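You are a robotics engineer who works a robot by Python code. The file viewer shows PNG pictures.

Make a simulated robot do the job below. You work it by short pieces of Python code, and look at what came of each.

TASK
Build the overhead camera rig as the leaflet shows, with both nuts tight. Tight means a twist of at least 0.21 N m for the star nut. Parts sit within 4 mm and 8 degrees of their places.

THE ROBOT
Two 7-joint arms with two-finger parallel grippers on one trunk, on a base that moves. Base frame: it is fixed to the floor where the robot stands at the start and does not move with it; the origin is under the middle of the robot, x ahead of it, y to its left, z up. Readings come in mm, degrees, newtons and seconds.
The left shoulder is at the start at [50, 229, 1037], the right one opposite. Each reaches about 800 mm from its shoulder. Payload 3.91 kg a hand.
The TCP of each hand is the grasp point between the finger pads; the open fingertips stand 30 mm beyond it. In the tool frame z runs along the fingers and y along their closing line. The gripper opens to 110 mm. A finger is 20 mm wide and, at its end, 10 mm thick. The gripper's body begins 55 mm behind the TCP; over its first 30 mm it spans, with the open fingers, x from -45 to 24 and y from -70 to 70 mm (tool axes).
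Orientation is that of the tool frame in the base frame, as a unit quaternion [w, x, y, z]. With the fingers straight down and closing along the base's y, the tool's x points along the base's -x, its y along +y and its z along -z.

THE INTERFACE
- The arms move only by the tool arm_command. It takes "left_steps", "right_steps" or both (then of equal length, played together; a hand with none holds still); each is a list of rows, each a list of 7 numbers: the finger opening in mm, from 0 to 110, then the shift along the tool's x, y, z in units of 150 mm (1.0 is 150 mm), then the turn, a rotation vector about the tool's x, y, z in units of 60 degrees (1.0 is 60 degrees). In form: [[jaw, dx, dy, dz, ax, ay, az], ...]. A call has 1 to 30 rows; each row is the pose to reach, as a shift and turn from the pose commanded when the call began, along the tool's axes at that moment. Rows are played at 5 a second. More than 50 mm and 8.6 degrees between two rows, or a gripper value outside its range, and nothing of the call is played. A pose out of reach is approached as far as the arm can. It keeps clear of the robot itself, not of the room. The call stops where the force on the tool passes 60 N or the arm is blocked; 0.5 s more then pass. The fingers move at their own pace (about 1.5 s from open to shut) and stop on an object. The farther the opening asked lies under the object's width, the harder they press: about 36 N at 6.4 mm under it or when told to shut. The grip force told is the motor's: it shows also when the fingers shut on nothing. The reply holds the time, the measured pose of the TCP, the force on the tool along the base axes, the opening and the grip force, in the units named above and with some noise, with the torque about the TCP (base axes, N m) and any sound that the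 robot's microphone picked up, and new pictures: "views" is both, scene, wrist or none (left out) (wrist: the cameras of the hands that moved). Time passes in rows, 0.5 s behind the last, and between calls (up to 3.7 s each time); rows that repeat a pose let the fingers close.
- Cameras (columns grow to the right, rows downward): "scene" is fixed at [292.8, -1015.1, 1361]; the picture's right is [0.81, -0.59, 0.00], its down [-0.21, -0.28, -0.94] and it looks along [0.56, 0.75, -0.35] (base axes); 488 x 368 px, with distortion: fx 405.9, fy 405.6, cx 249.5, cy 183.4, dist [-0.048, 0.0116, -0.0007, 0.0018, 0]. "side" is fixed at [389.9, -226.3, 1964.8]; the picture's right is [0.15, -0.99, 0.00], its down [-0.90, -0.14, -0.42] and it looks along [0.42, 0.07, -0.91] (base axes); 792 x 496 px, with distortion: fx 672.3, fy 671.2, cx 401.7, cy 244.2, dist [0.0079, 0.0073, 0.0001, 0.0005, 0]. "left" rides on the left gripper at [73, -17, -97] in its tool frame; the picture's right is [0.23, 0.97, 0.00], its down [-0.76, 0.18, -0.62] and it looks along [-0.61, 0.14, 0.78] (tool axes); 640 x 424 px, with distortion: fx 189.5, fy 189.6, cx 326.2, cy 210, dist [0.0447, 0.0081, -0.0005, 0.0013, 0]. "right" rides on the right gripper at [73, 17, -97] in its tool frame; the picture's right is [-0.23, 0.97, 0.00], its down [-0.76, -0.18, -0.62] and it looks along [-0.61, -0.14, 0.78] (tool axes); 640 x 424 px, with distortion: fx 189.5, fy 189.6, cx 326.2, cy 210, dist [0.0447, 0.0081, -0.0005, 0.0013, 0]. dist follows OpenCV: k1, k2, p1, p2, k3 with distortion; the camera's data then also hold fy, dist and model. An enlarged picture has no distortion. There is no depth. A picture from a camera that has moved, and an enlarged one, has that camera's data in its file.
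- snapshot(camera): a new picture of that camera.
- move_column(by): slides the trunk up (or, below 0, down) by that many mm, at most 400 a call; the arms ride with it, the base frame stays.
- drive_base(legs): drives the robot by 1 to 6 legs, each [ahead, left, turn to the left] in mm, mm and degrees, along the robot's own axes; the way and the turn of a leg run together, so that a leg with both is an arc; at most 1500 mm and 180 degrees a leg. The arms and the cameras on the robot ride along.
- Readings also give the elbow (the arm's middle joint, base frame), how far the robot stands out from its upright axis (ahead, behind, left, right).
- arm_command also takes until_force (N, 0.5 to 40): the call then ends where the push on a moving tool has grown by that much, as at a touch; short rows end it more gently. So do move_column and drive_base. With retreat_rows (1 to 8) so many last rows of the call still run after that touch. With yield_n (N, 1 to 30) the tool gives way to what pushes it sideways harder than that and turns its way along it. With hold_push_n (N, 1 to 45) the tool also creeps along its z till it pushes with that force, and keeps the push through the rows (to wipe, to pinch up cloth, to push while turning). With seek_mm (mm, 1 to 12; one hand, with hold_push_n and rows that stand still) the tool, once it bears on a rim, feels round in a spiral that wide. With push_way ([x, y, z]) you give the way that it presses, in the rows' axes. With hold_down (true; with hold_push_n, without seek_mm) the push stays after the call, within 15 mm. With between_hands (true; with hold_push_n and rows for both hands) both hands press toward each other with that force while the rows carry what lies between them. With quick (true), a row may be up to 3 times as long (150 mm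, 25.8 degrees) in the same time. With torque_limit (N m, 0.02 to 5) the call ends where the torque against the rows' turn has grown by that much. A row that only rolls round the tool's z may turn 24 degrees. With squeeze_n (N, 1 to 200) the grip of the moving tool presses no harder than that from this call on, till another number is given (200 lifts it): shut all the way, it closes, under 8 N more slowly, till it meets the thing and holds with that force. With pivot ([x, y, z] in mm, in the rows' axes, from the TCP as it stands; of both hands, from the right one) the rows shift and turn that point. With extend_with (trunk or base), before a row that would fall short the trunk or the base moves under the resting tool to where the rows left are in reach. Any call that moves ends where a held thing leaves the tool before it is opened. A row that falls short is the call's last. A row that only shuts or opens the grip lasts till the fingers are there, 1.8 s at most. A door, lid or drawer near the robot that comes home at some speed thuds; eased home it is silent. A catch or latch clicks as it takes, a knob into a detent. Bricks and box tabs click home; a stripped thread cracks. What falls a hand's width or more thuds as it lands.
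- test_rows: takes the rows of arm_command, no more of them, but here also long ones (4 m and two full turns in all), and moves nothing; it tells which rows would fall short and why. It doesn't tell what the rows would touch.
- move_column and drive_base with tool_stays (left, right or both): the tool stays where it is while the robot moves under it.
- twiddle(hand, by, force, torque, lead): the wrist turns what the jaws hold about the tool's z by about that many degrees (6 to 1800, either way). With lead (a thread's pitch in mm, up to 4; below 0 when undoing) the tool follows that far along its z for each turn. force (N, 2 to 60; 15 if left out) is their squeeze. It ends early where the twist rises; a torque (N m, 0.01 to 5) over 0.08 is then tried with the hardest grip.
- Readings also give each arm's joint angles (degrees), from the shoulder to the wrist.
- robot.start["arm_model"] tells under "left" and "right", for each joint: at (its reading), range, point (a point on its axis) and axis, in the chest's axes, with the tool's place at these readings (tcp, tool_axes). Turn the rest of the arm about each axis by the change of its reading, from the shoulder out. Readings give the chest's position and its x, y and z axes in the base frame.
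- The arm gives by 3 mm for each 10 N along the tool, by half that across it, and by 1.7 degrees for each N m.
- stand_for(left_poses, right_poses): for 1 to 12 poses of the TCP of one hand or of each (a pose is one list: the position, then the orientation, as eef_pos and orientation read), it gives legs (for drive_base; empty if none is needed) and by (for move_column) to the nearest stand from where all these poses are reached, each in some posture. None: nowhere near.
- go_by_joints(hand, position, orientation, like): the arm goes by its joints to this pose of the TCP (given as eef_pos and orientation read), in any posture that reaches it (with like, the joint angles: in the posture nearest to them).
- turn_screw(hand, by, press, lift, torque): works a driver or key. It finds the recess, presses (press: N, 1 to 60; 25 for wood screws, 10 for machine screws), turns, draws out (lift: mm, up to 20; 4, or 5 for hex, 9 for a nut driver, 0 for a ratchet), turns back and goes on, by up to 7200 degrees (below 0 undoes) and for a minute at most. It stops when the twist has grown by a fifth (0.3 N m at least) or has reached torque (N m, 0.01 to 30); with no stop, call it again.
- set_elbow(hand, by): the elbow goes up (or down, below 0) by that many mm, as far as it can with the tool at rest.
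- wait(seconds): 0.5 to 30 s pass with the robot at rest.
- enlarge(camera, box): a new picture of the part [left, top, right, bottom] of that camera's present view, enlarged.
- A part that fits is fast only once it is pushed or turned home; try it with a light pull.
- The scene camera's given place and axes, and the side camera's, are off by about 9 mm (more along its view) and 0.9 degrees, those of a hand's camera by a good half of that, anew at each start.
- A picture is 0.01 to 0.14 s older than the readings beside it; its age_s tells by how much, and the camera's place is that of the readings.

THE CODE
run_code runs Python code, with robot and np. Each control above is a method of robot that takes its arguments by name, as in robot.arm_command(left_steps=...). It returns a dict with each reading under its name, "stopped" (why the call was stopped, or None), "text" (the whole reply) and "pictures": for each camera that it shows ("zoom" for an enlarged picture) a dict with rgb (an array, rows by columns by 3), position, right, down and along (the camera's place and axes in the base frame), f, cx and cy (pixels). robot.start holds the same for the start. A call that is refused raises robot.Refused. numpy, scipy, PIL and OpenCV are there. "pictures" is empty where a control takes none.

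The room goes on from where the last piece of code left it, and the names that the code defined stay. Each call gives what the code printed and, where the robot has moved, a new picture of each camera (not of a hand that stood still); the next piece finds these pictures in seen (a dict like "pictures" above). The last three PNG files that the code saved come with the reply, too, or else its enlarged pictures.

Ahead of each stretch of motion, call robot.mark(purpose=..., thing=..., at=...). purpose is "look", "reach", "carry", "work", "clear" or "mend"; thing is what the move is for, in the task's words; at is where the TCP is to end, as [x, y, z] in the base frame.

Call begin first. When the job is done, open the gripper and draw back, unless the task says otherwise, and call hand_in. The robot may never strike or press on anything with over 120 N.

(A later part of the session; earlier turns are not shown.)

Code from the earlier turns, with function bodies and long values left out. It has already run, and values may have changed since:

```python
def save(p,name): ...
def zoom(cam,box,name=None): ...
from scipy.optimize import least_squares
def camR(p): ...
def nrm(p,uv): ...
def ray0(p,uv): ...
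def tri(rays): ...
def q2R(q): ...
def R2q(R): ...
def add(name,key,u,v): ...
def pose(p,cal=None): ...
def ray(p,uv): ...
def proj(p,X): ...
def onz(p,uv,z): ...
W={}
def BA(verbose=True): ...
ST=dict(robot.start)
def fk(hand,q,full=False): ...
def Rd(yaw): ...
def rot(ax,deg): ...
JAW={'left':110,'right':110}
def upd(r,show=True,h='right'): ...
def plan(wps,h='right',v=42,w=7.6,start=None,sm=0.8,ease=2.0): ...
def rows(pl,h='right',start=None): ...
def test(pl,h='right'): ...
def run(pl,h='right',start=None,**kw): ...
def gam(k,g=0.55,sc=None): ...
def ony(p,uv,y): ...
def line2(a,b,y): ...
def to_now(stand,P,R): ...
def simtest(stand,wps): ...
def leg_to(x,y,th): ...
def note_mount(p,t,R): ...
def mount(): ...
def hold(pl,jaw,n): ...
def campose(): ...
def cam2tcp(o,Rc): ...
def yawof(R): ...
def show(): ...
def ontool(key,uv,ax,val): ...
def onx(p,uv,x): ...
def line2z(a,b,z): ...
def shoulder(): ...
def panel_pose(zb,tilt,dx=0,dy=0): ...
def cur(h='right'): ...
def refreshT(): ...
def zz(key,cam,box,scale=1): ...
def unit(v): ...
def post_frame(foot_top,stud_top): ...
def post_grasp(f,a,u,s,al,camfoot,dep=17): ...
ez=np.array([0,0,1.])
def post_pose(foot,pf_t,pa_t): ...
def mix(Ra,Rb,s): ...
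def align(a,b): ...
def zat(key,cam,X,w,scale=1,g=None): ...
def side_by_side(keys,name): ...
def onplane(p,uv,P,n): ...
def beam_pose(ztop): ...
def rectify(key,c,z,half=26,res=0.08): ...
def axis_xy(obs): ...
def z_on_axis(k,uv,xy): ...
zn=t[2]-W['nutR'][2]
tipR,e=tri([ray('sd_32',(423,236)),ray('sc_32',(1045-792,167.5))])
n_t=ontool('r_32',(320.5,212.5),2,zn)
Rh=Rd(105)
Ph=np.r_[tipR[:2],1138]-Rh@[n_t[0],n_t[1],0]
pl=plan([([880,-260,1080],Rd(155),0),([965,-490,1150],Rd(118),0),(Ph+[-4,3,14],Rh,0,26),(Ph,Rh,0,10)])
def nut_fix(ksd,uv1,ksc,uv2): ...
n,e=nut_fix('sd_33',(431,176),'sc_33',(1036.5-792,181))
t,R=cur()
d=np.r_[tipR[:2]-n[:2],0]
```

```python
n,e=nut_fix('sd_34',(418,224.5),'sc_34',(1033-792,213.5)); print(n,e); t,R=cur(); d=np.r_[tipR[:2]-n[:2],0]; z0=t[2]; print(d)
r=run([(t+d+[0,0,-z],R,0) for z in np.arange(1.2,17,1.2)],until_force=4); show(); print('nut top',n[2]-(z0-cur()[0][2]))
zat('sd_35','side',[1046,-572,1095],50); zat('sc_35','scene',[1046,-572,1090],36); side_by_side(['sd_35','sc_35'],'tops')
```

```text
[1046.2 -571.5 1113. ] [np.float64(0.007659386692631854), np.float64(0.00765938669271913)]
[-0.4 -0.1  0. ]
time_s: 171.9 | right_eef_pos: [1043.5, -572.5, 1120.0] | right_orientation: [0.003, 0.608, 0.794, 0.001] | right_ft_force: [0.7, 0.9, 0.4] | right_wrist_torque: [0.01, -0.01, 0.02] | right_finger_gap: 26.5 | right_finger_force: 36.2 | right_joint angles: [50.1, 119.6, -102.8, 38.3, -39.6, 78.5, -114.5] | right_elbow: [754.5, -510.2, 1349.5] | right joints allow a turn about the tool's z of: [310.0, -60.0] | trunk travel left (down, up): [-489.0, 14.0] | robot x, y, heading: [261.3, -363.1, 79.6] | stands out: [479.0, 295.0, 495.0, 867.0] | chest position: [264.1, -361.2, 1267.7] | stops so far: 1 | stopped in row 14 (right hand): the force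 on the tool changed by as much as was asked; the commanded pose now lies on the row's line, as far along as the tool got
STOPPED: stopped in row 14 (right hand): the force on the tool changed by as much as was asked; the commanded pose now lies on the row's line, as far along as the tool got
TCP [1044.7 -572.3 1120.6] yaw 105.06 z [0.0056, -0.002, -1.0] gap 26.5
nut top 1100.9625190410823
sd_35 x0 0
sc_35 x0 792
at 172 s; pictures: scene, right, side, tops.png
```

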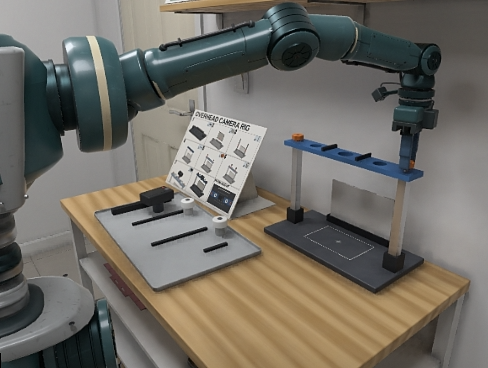

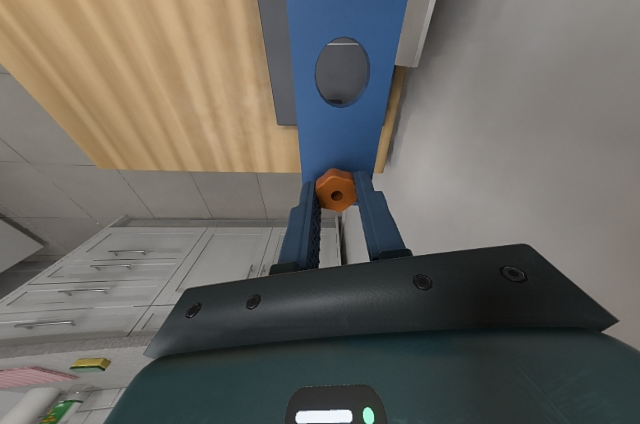

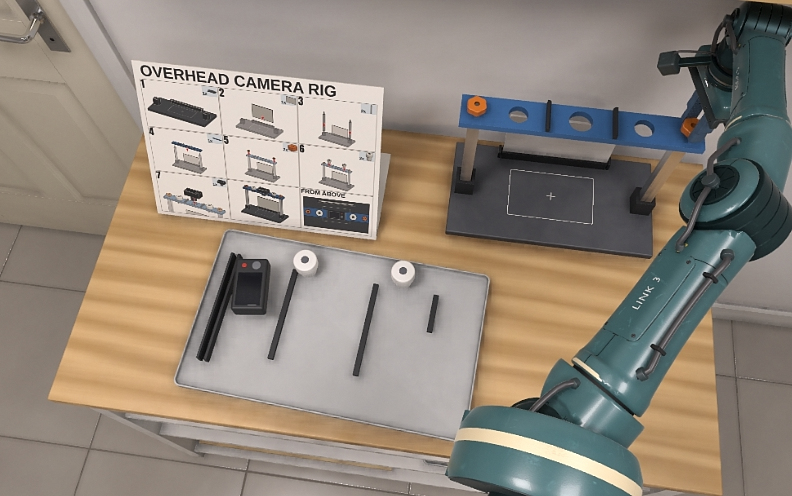

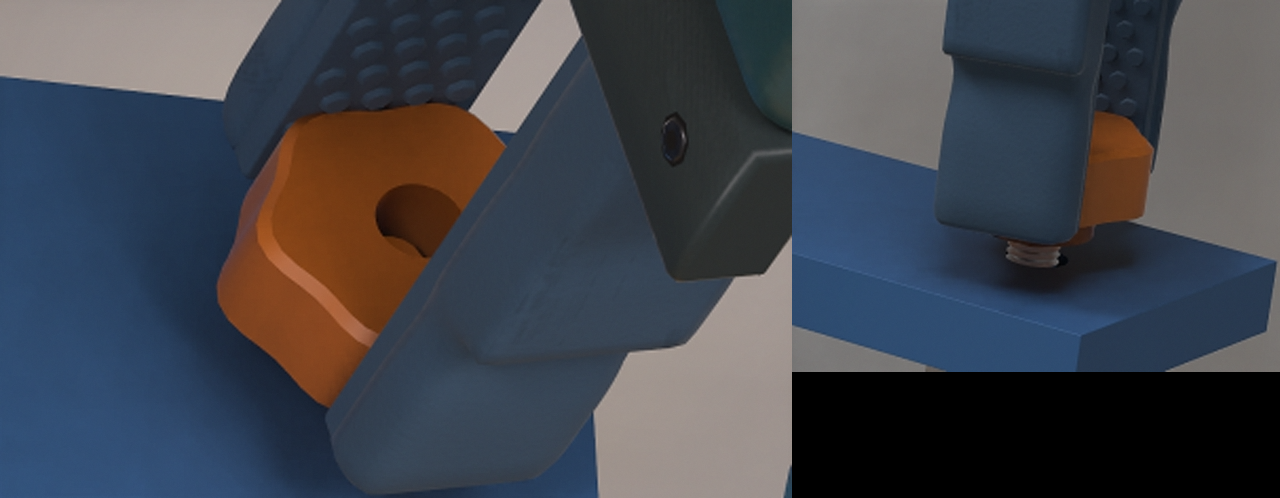

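```python
robot.mark(purpose='work',thing='star nut on the right post',at=[1045.5,-571.8,1115])
r=upd(robot.twiddle(hand='right',by=1800,force=15,torque=0.3,lead=1.25)); show(); JAW['right']=ST['right_finger_gap']
zat('sd_36','side',[1046,-572,1095],50); zat('sc_36','scene',[1046,-572,1090],36); side_by_side(['sd_36','sc_36'],'tops')
zat('r_36','right',[1046,-572,1095],110,1)
```

```text
time_s: 231.4 | right_eef_pos: [1047.5, -571.2, 1114.2] | right_orientation: [0.001, 0.957, -0.292, 0.002] | right_ft_force: [-0.2, 0.4, 0.1] | right_mean force: [0.26, -0.17, -0.34] | right_wrist_torque: [0.0, 0.0, 0.02] | right_finger_gap: 42.2 | right_finger_force: 0.1 | right_joint angles: [37.5, 117.3, -111.0, 38.3, -19.3, 74.7, 18.6] | right_elbow: [763.3, -488.8, 1368.7] | trunk travel left (down, up): [-489.0, 14.0] | robot x, y, heading: [261.3, -363.1, 79.6] | stands out: [479.0, 295.0, 495.0, 893.0] | chest position: [264.2, -361.2, 1267.8] | stops so far: 1 | fingers rolled: 1457.0 | strokes: 10 | stopped: the twist at the wrist rose to the torque asked for
STOPPED: the twist at the wrist rose to the torque asked for
TCP [1047.6 -571.8 1114.2] yaw -33.90 z [0.0039, -0.0038, -1.0] gap 42.2
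sd_36 x0 0
sc_36 x0 792
at 231 s; pictures: scene, right, side, tops.png, r_36.png
```

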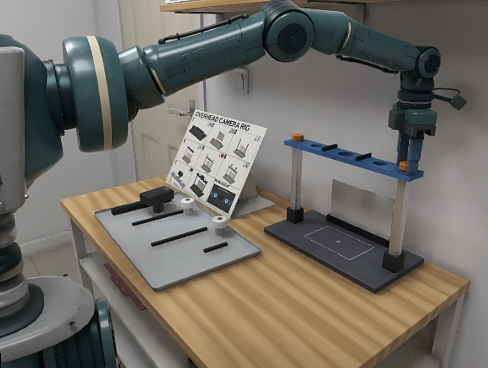

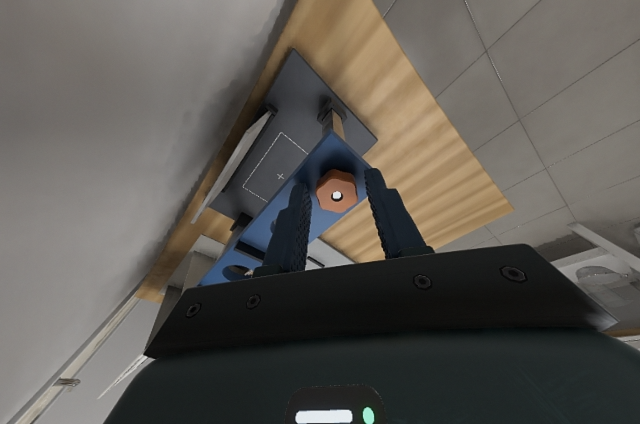

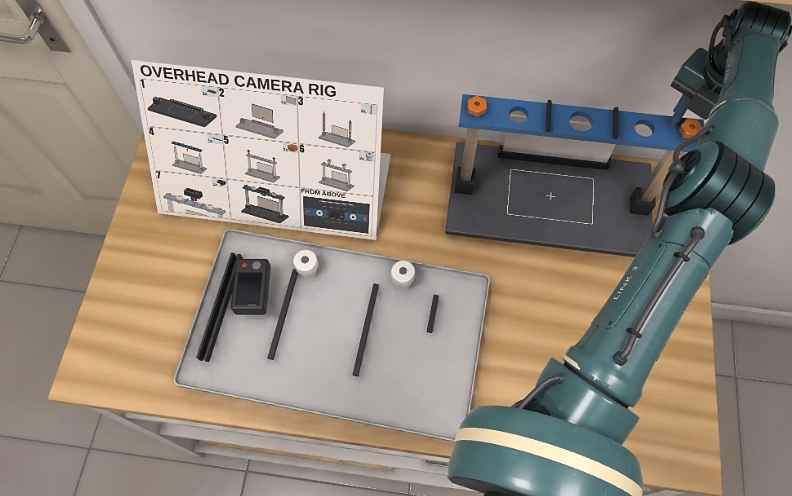

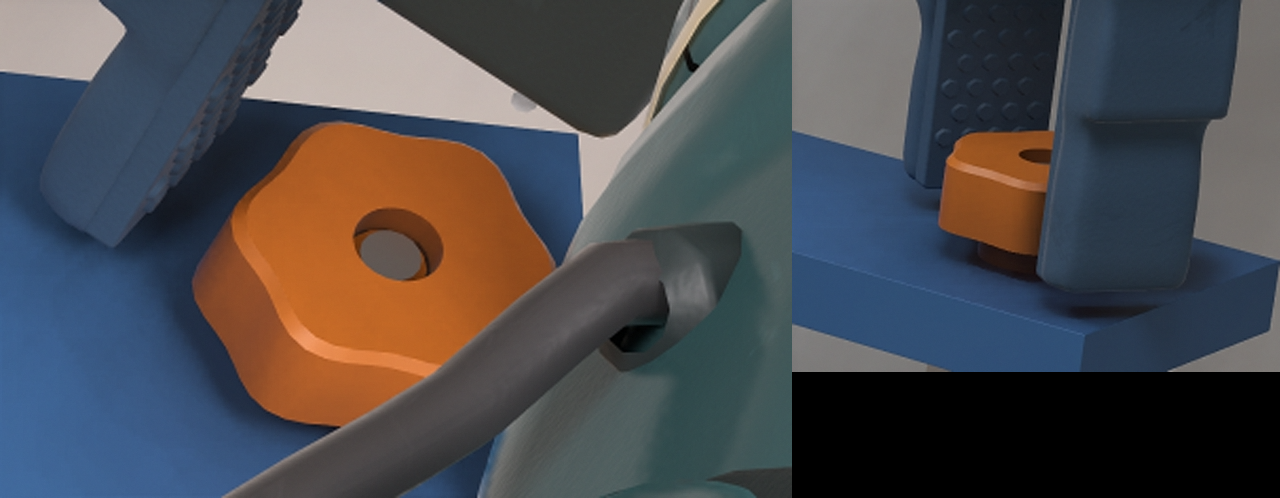

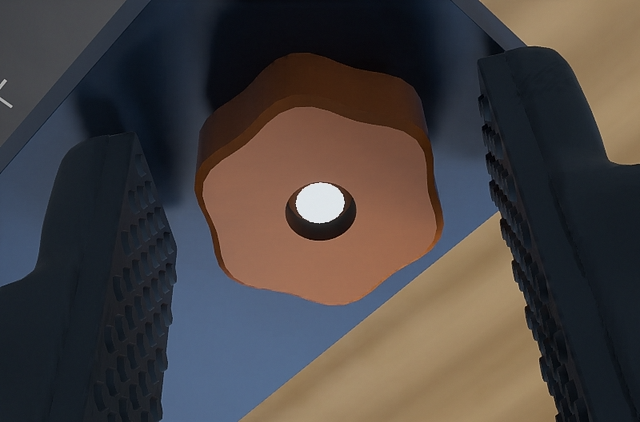

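```python
print('nutR top',tri([ray('sd_36',(398,244.5)),ray('sc_36',(1048-792,156))]))
Pg=np.r_[W['lampR'][:2],884.5]; Rg=Rd(0)
robot.mark(purpose='reach',thing='lamp for the right hole',at=Pg.tolist())
t,R=cur(); JAW['right']=42.2
pl=plan([(t+[0,0,16],R,42.2,16),(t+[-45,27,21],R,42.2),([925,-430,1105],Rd(-20),50),([850,-230,1050],Rd(-5),56),(Pg+[0,0,138],Rg,56)])
if test(pl).startswith('every'):
    r=run(pl); r=upd(robot.move_column(by=-105)); show()
zat('r_37','right',W['lampR'],160,1)
zat('sd_37','side',[1044,-505,1080],70); zat('sc_37','scene',[1044,-505,1080],44); side_by_side(['sd_37','sc_37'],'tops')
zz('sd_37b','side',[450,80,720,165],2)
```

```text
nutR top (array([1046.3, -571.6, 1096.6]), [np.float64(0.16958056671833324), np.float64(0.1695805667184668)])
15 rows: every row is in reach
time_s: 234.8 | right_eef_pos: [831.7, -154.5, 1022.4] | right_orientation: [-0.001, 1.0, 0.001, -0.001] | right_ft_force: [-0.1, 0.1, -0.4] | right_wrist_torque: [0.06, -0.01, -0.01] | right_finger_gap: 55.4 | right_finger_force: 0.0 | right_joint angles: [-25.0, 137.8, -34.8, 107.4, -30.6, 30.3, 55.6] | right_elbow: [732.0, -286.1, 1464.4] | right joints allow a turn about the tool's z of: [140.0, -250.0] | trunk travel left (down, up): [-489.0, 14.0] | robot x, y, heading: [261.3, -363.2, 79.6] | stands out: [479.0, 295.0, 495.0, 623.0] | chest position: [264.2, -361.3, 1267.8] | stops so far: 1
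time_s: 236.7 | right_eef_pos: [831.4, -155.4, 918.9] | right_orientation: [-0.001, 1.0, 0.001, -0.001] | right_ft_force: [-1.5, -0.4, 1.0] | right_wrist_torque: [0.01, -0.01, -0.03] | right_finger_gap: 55.4 | right_finger_force: 0.0 | right_joint angles: [-24.4, 137.5, -34.9, 107.6, -31.6, 30.5, 56.3] | right_elbow: [731.8, -289.5, 1357.9] | trunk travel left (down, up): [-384.0, 119.0] | robot x, y, heading: [261.3, -363.2, 79.6] | stands out: [479.0, 295.0, 495.0, 623.0] | chest position: [264.5, -362.9, 1162.8] | stops so far: 1
TCP [ 832.2 -155.6  919. ] yaw 0.07 z [-0.0017, 0.0022, -1.0] gap 55.4
sd_37 x0 0
sc_37 x0 792
at 237 s; pictures: scene, right, left, side, r_37.png, tops.png, sd_37b.png
```

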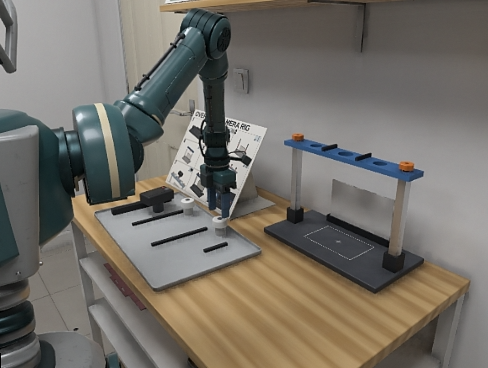

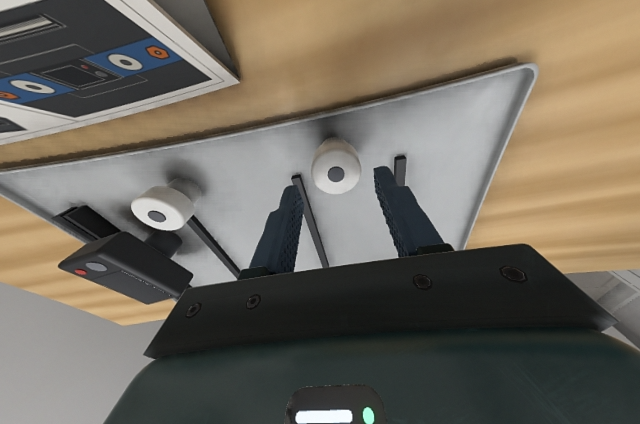

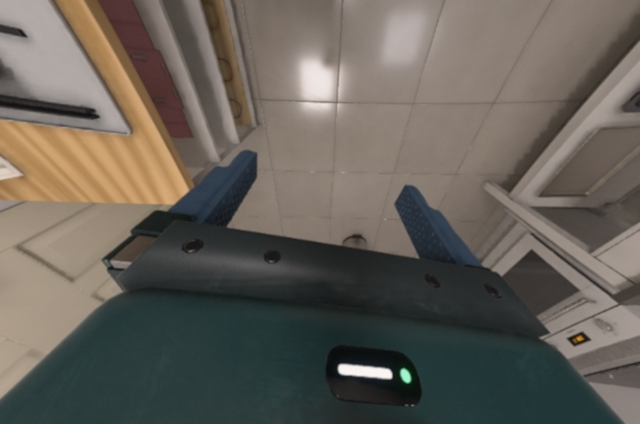

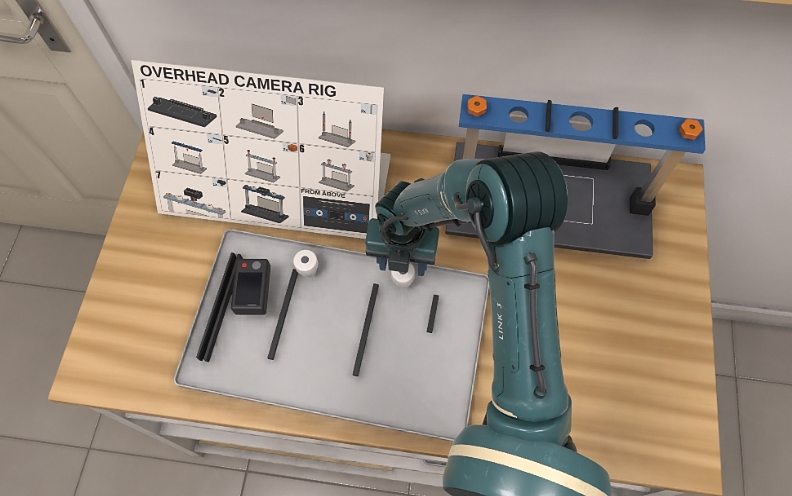

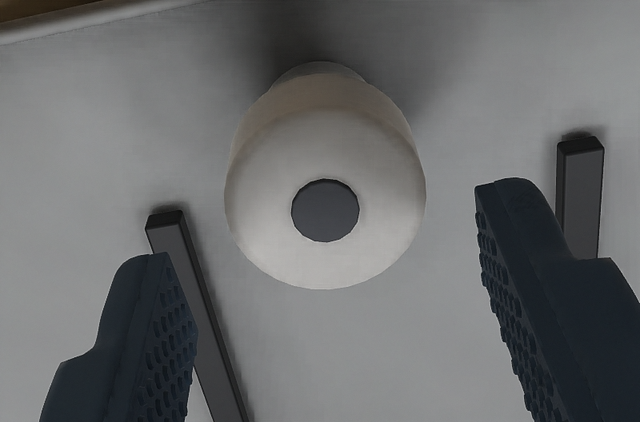

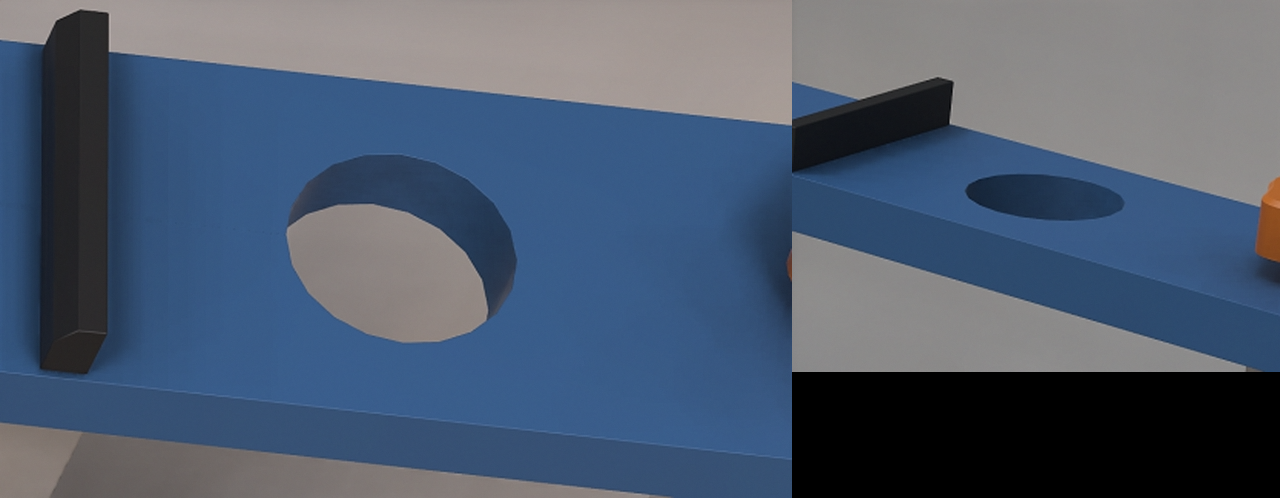

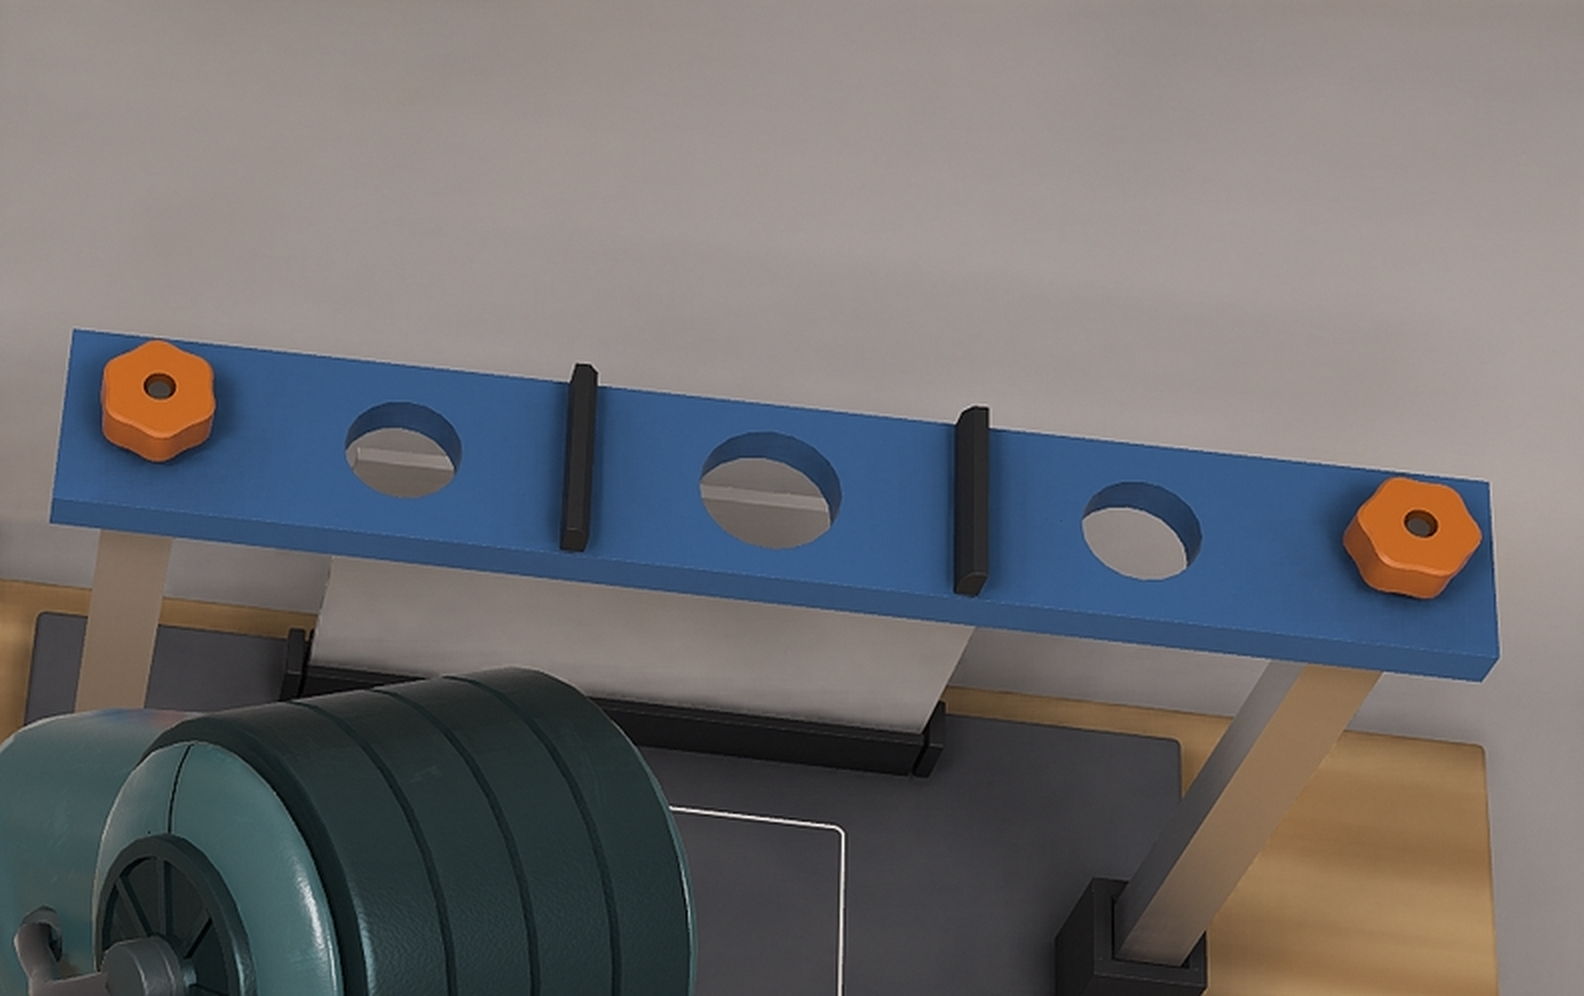

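```python
holeR,e=tri([ray('sd_37',(401.5,248.5)),ray('sc_37',(1045-792,197))]); print(holeR,e,[np.linalg.norm(onz('sd_37',uv,holeR[2])-holeR).round(1) for uv in [(286,232),(517,262),(383,154),(420,343)]])
holeL=onz('sd_37b',(403.5,450),1079.9); holeM=onz('sd_37b',(771,490),1080); print(holeL,holeM,onz('sd_37b',(1141.5,530.5),1080.2))
nn=onz('r_37',(325,212),872.3); print(nn,W['lampR'])
Pg=np.r_[(nn[:2]+W['lampR'][:2])/2,884.5]
r=run(hold(plan([(Pg+[0,0,22],Rd(0),55.4,14),(Pg,Rd(0),55.4,14)]),0,2)); show(); t,R=cur(); zl=t[2]-872.3
zat('r_38','right',W['lampR'],130,1)
```

```text
[1046.  -505.3 1079.3] [np.float64(0.13671425556276665), np.float64(0.13671425556279587)] [np.float64(15.9), np.float64(15.7), np.float64(15.7), np.float64(15.7)]
[1041.6 -308.9 1079.9] [1043.5 -406.9 1080. ] [1045.3 -504.6 1080.2]
[ 833.6 -156.2  872.3] [ 834.6 -155.9  872.3]
time_s: 238.7 | right_eef_pos: [833.8, -155.7, 883.5] | right_orientation: [0.002, 1.0, 0.001, 0.003] | right_ft_force: [-0.3, -0.1, -0.1] | right_mean force: [0.33, -0.14, 0.32] | right_wrist_torque: [-0.01, -0.01, 0.01] | right_finger_gap: 39.8 | right_finger_force: 36.3 | right_joint angles: [-31.6, 135.1, -32.1, 105.9, -32.8, 26.0, 57.6] | right_elbow: [744.6, -271.9, 1336.7] | right joints allow a turn about the tool's z of: [150.0, -250.0] | trunk travel left (down, up): [-384.0, 119.0] | robot x, y, heading: [261.3, -363.1, 79.6] | stands out: [479.0, 295.0, 495.0, 624.0] | chest position: [264.5, -362.7, 1162.7] | stops so far: 1
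TCP [ 834.4 -155.6  882.9] yaw 0.07 z [0.0058, -0.0037, -1.0] gap 39.8
at 239 s; pictures: scene, right, side, r_38.png
```

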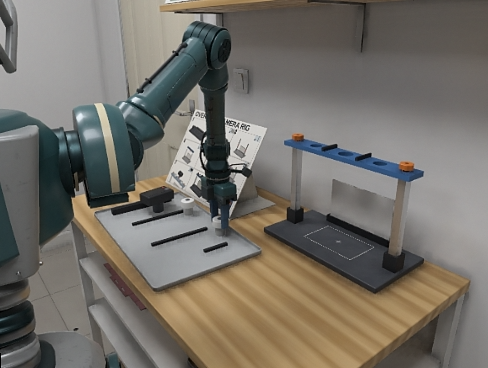

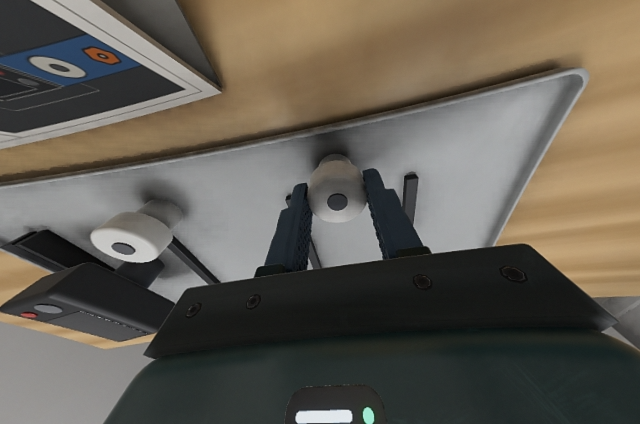

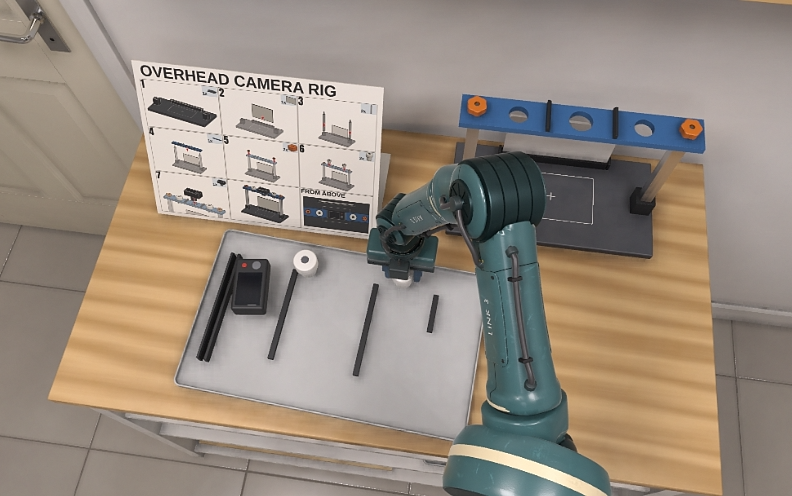

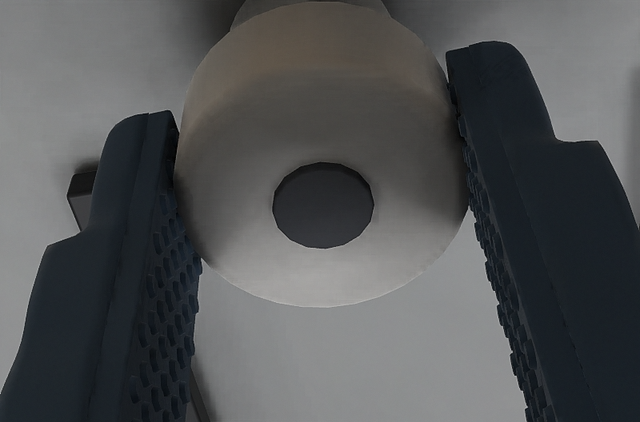

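```python
def shelf_clear(pl):
    S=shoulder(); out=[]
    for p,R,j in pl:
        Wp=p-190*R[:,2]; d=Wp-S; L=np.linalg.norm(d); u=d/L; up=unit(ez-u*u[2]); a=(310.6**2-300.6**2+L*L)/(2*L); E=S+a*u+np.sqrt(max(310.6**2-a*a,0))*up
        c=[]
        for s in np.linspace(0,1,21):
            X=E+(Wp-E)*s; rad=np.interp(s,[0,.3,.5,.85,1],[62,52,42,42,50])
            c.append(np.hypot(max(958-X[0],0),max(1425-X[2],0))-rad)
        out.append(min(c))
    return round(min(out),1)
l_t=ontool('r_38',(323,209),2,zl); print(l_t)
t,R=cur(); Rh=rot([0,1,0],-0.33)@Rd(0); holeR=np.array([1045.7,-505.0,1079.7]); Ph=np.r_[holeR[:2]-[l_t[0],-l_t[1]],1146]
robot.mark(purpose='carry',thing='lamp into the right hole',at=[1045.7,-505,1111])
pl=plan([(t+[0,0,25],R,0,20),([860,-260,1030],Rh,0),([950,-455,1158],Rh,0),(Ph+[-5,2,13],Rh,0,28),(Ph,Rh,0,10)]); print(shelf_clear(pl))
if test(pl+[(Ph-[0,0,36],Rh,0)]).startswith('every') and shelf_clear(pl)>12: r=run(pl); show(); print(Ph)
zat('sd_39','side',[1046,-505,1110],80); zat('sc_39','scene',[1046,-505,1092],44); side_by_side(['sd_39','sc_39'],'tops')
zat('r_39','right',[1056,-505,1085],100,2)
```

```text
[-0.3  0.1 10.6]
26.5
20 rows: every row is in reach
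time_s: 243.0 | right_eef_pos: [1047.0, -505.6, 1143.3] | right_orientation: [-0.001, 1.0, 0.001, 0.003] | right_ft_force: [0.0, -0.1, -1.3] | right_wrist_torque: [-0.01, -0.01, 0.0] | right_finger_gap: 39.9 | right_finger_force: 36.1 | right_joint angles: [43.0, 121.1, -62.8, 34.9, -64.8, 99.5, 1.1] | right_elbow: [754.6, -494.4, 1276.5] | right joints allow a turn about the tool's z of: [180.0, -170.0] | trunk travel left (down, up): [-384.0, 119.0] | robot x, y, heading: [261.3, -363.1, 79.6] | stands out: [479.0, 295.0, 495.0, 898.0] | chest position: [264.6, -362.8, 1162.4] | stops so far: 1
TCP [1047.9 -505.5 1144.2] yaw 0.09 z [0.0058, 0.0018, -1.0] gap 39.9
[1046.  -504.9 1146. ]
sd_39 x0 0
sc_39 x0 792
at 243 s; pictures: scene, right, side, tops.png, r_39.png
```

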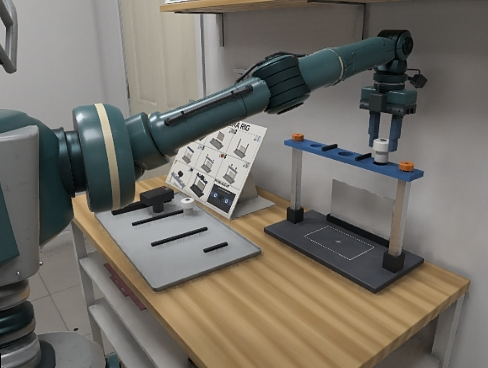

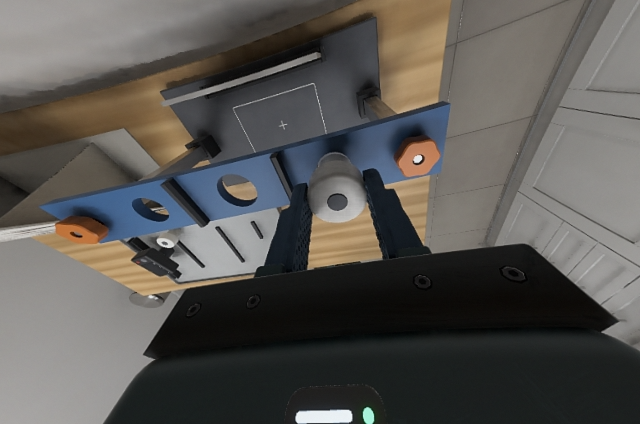

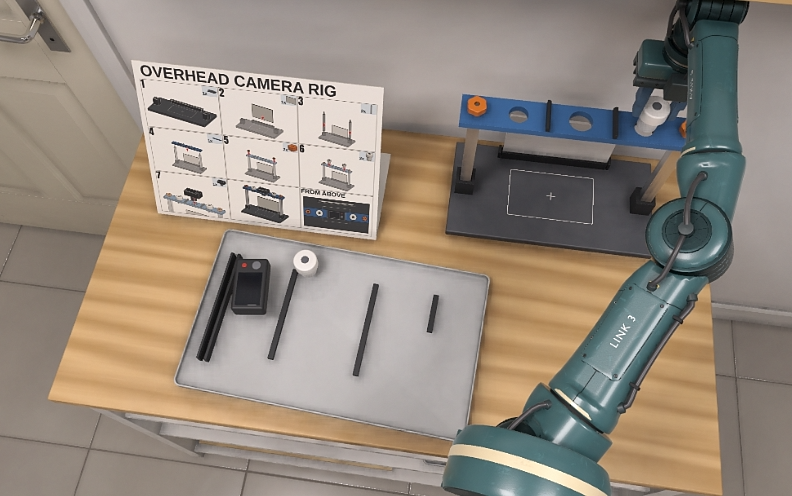

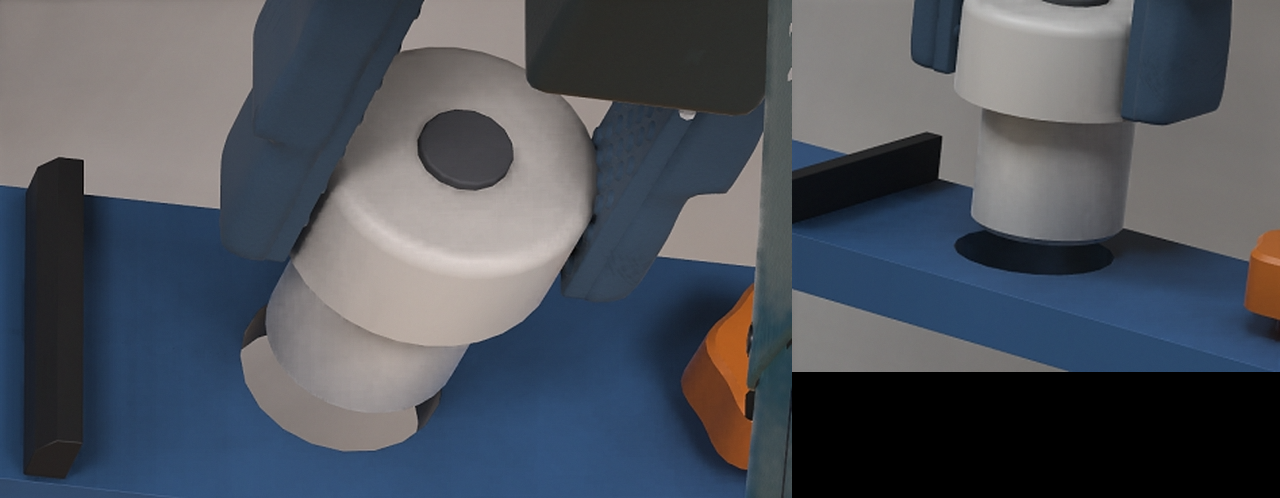

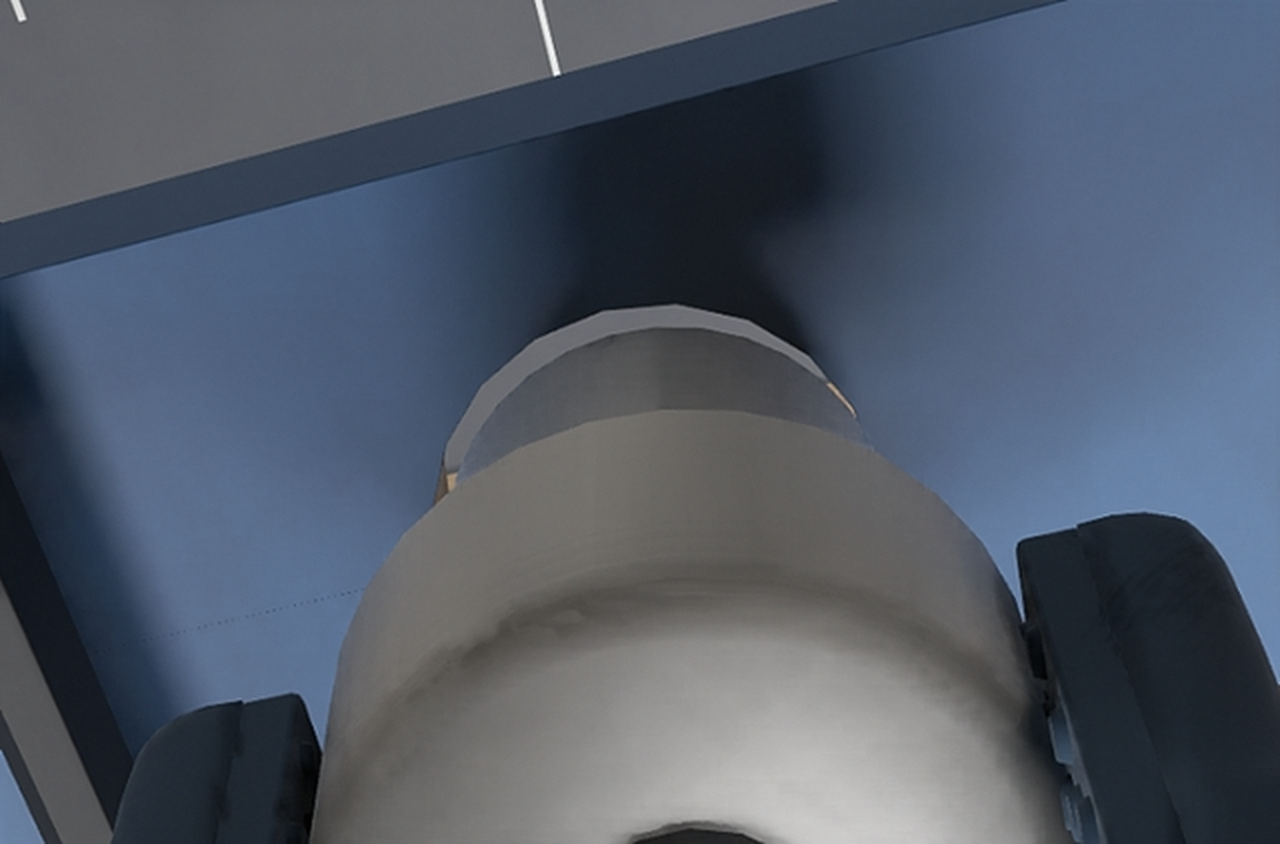

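```python
def circ_fit(obs,rad,X0,ctr=None):
    def f(X):
        out=[np.linalg.norm((onz(k,uv,X[2])-X)[:2])-rad for k,uvs in obs for uv in uvs]
        if ctr: o,d=ray(*ctr); out+=list(np.cross(X-o,d)*1.5)
        return out
    s=least_squares(f,X0); return s.x,np.round(s.fun,1)
sb,e=circ_fit([('sd_39',[(265,330),(300,391),(345,410),(380,413),(420,403)])],15,holeR+[0,0,6],('sc_39',(1047.5-792,218.5))); print(sb,e)
hh,e=circ_fit([('sd_39',[(240,355),(270,419),(310,443),(350,451),(400,444)])],15.7,holeR,('sc_39',(1034-792,251.5))); print(hh,e)
t,R=cur(); print('top',onz('sd_39',(466,148),sb[2]+46),'pred',t+R@l_t)
d=np.r_[(hh-sb)[:2],0]*0.9; print(d); z0=t[2]; drop=sb[2]+25.3-hh[2]
if np.linalg.norm(d)<4:
    zs=[1,2.5,4.5,6.5,9,12,16,20,24]+list(np.linspace(27,drop+2.5,4))
    r=run([(t+d+[0,0,-z],R,0) for z in zs],until_force=4); show(); print('sank',z0-cur()[0][2],'of',drop)
zat('sd_40','side',[1046,-505,1095],80); zat('sc_40','scene',[1046,-505,1080],44); side_by_side(['sd_40','sc_40'],'tops')
```

```text
[1047.8 -506.  1086.1] [ 0.1  0.6  0.2 -0.  -0.1  0.1 -0.4 -0.5]
[1045.8 -505.2 1079.3] [ 0.2  0.3  0.1 -0.1  0.2  0.1 -0.3 -0.3]
top [1049.2 -506.6 1132.1] pred [1047.6 -505.5 1133.6]
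[-1.8  0.7  0. ]
time_s: 245.8 | right_eef_pos: [1044.0, -506.6, 1112.1] | right_orientation: [-0.001, 1.0, 0.001, 0.003] | right_ft_force: [-0.1, 0.0, 1.6] | right_wrist_torque: [-0.04, 0.01, -0.01] | right_finger_gap: 39.9 | right_finger_force: 35.9 | right_joint angles: [49.5, 122.5, -69.6, 42.7, -65.1, 94.7, 4.6] | right_elbow: [746.2, -511.8, 1269.2] | right joints allow a turn about the tool's z of: [170.0, -180.0] | trunk travel left (down, up): [-384.0, 119.0] | robot x, y, heading: [261.3, -363.1, 79.6] | stands out: [479.0, 295.0, 495.0, 895.0] | chest position: [264.5, -362.8, 1162.4] | stops so far: 1
TCP [1045.1 -505.6 1111.5] yaw 0.10 z [0.0058, 0.002, -1.0] gap 39.9
sank 32.729090104781335 of 32.13078366404261
sd_40 x0 0
sc_40 x0 792
at 246 s; pictures: scene, right, side, tops.png
```

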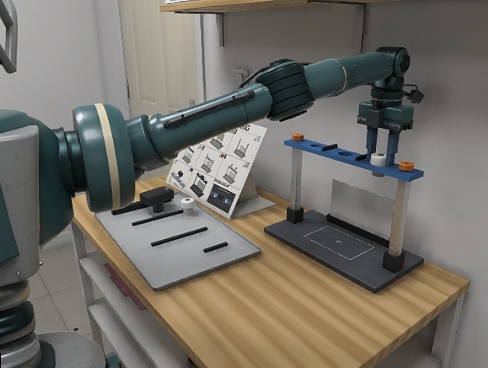

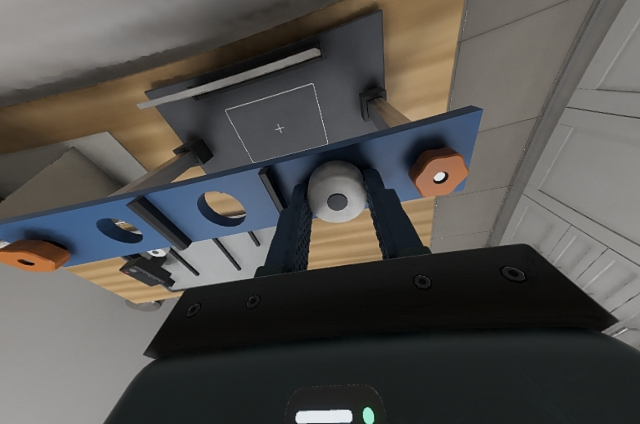

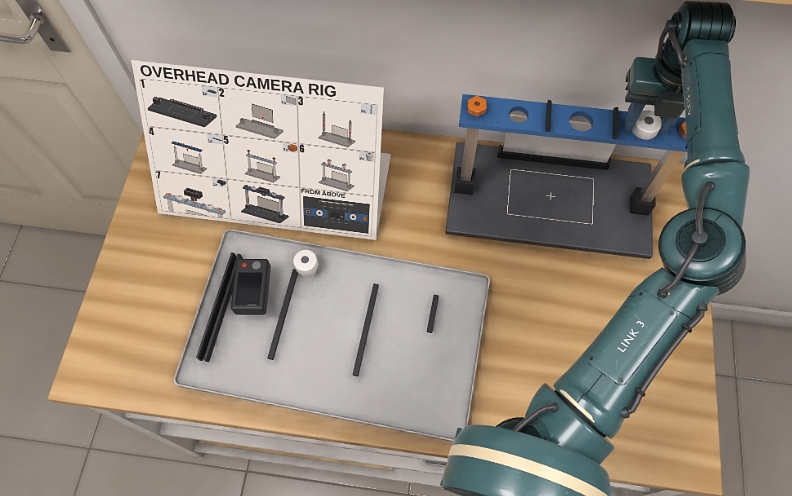

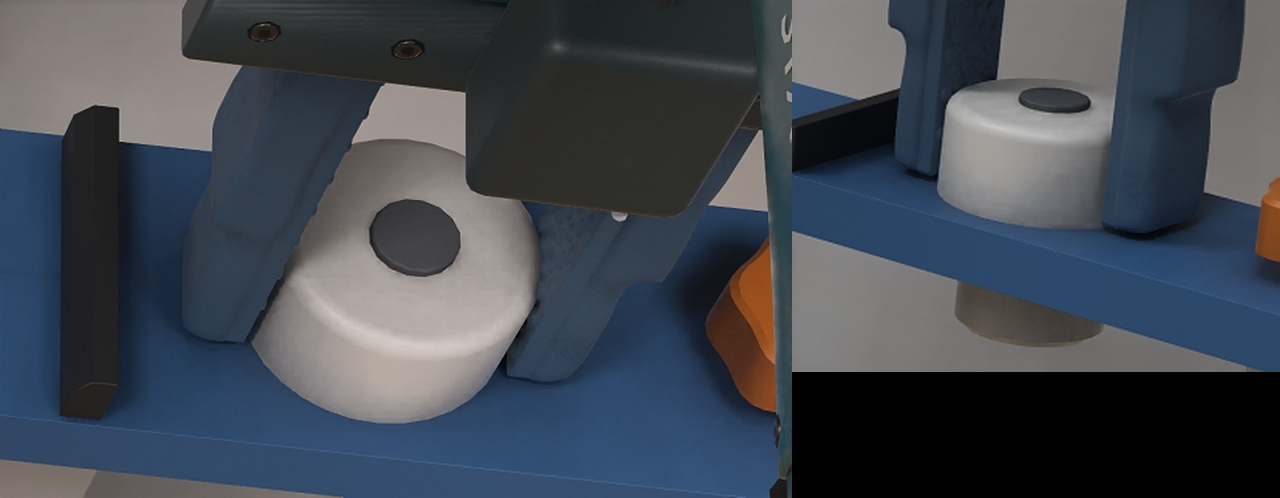

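```python
t,R=cur()
robot.mark(purpose='work',thing='lamp in the right hole',at=t.tolist())
r=run([(t-[0,0,2],R,0)]); print(cur()[0])
robot.mark(purpose='clear',thing='lamp in the right hole',at=(t+[0,0,22]).tolist())
r=run([(t+[0,0,.5],R,0),(t+[0,0,.5],R,54)],start=(t-[0,0,3.5],R))
Pg=np.r_[W['lampL'][:2],885.5]; Rg=Rd(0)
robot.mark(purpose='reach',thing='lamp for the left hole',at=Pg.tolist())
t,R=cur()
pl=plan([(t+[-3,0,18],R,54,18),(t+[-45,6,27],R,54),([915,-370,1105],Rg,54),([845,-110,1010],Rg,54),(Pg+[0,-6,72],Rg,54),(Pg+[0,0,30],Rg,54,24)]); print(shelf_clear(pl))
if test(pl+[(Pg,Rg,54)]).startswith('every'): r=run(pl); show()
zat('r_41','right',W['lampL'],160,1)
zat('sd_41','side',[1042,-309,1080],70); zat('sc_41','scene',[1042,-309,1080],44); side_by_side(['sd_41','sc_41'],'tops')
```

```text
time_s: 246.4 | right_eef_pos: [1044.7, -504.3, 1111.8] | right_orientation: [0.0, 1.0, 0.001, 0.004] | right_ft_force: [1.0, 0.7, 6.6] | right_wrist_torque: [-0.12, 0.0, 0.0] | right_finger_gap: 39.9 | right_finger_force: 35.9 | right_joint angles: [49.7, 122.7, -69.9, 43.1, -65.1, 94.5, 4.8] | right_elbow: [744.6, -510.8, 1266.3] | right joints allow a turn about the tool's z of: [170.0, -180.0] | trunk travel left (down, up): [-384.0, 119.0] | robot x, y, heading: [261.3, -363.1, 79.6] | stands out: [479.0, 295.0, 496.0, 894.0] | chest position: [264.0, -362.6, 1162.5] | stops so far: 1
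[1044.6 -504.4 1111.8]
time_s: 247.1 | right_eef_pos: [1044.6, -504.9, 1113.2] | right_orientation: [-0.003, 1.0, 0.002, 0.001] | right_ft_force: [0.5, 0.3, 0.4] | right_wrist_torque: [0.02, 0.0, 0.03] | right_finger_gap: 54.3 | right_finger_force: 0.1 | right_joint angles: [49.2, 122.3, -69.3, 42.1, -64.9, 95.1, 4.4] | right_elbow: [749.0, -513.1, 1265.6] | right joints allow a turn about the tool's z of: [170.0, -170.0] | trunk travel left (down, up): [-384.0, 119.0] | robot x, y, heading: [261.3, -363.1, 79.6] | stands out: [479.0, 295.0, 496.0, 895.0] | chest position: [264.4, -362.8, 1162.3] | stops so far: 1
50.3
21 rows: every row is in reach
time_s: 251.7 | right_eef_pos: [828.7, 16.7, 913.3] | right_orientation: [0.003, 1.0, -0.001, -0.001] | right_ft_force: [-0.8, -0.2, -0.4] | right_wrist_torque: [0.01, 0.01, 0.02] | right_finger_gap: 54.3 | right_finger_force: 0.1 | right_joint angles: [44.1, 58.8, -30.8, 77.0, -115.6, 101.4, 83.6] | right_elbow: [778.3, -275.2, 1054.7] | right joints allow a turn about the tool's z of: [100.0, -260.0] | trunk travel left (down, up): [-384.0, 119.0] | robot x, y, heading: [261.3, -363.1, 79.6] | stands out: [536.0, 295.0, 495.0, 588.0] | chest position: [264.5, -362.8, 1162.3] | stops so far: 1
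TCP [829.8  17.1 912.8] yaw -0.12 z [-0.0018, -0.0058, -1.0] gap 54.3
sd_41 x0 0
sc_41 x0 792
at 252 s; pictures: scene, right, side, r_41.png, tops.png
```

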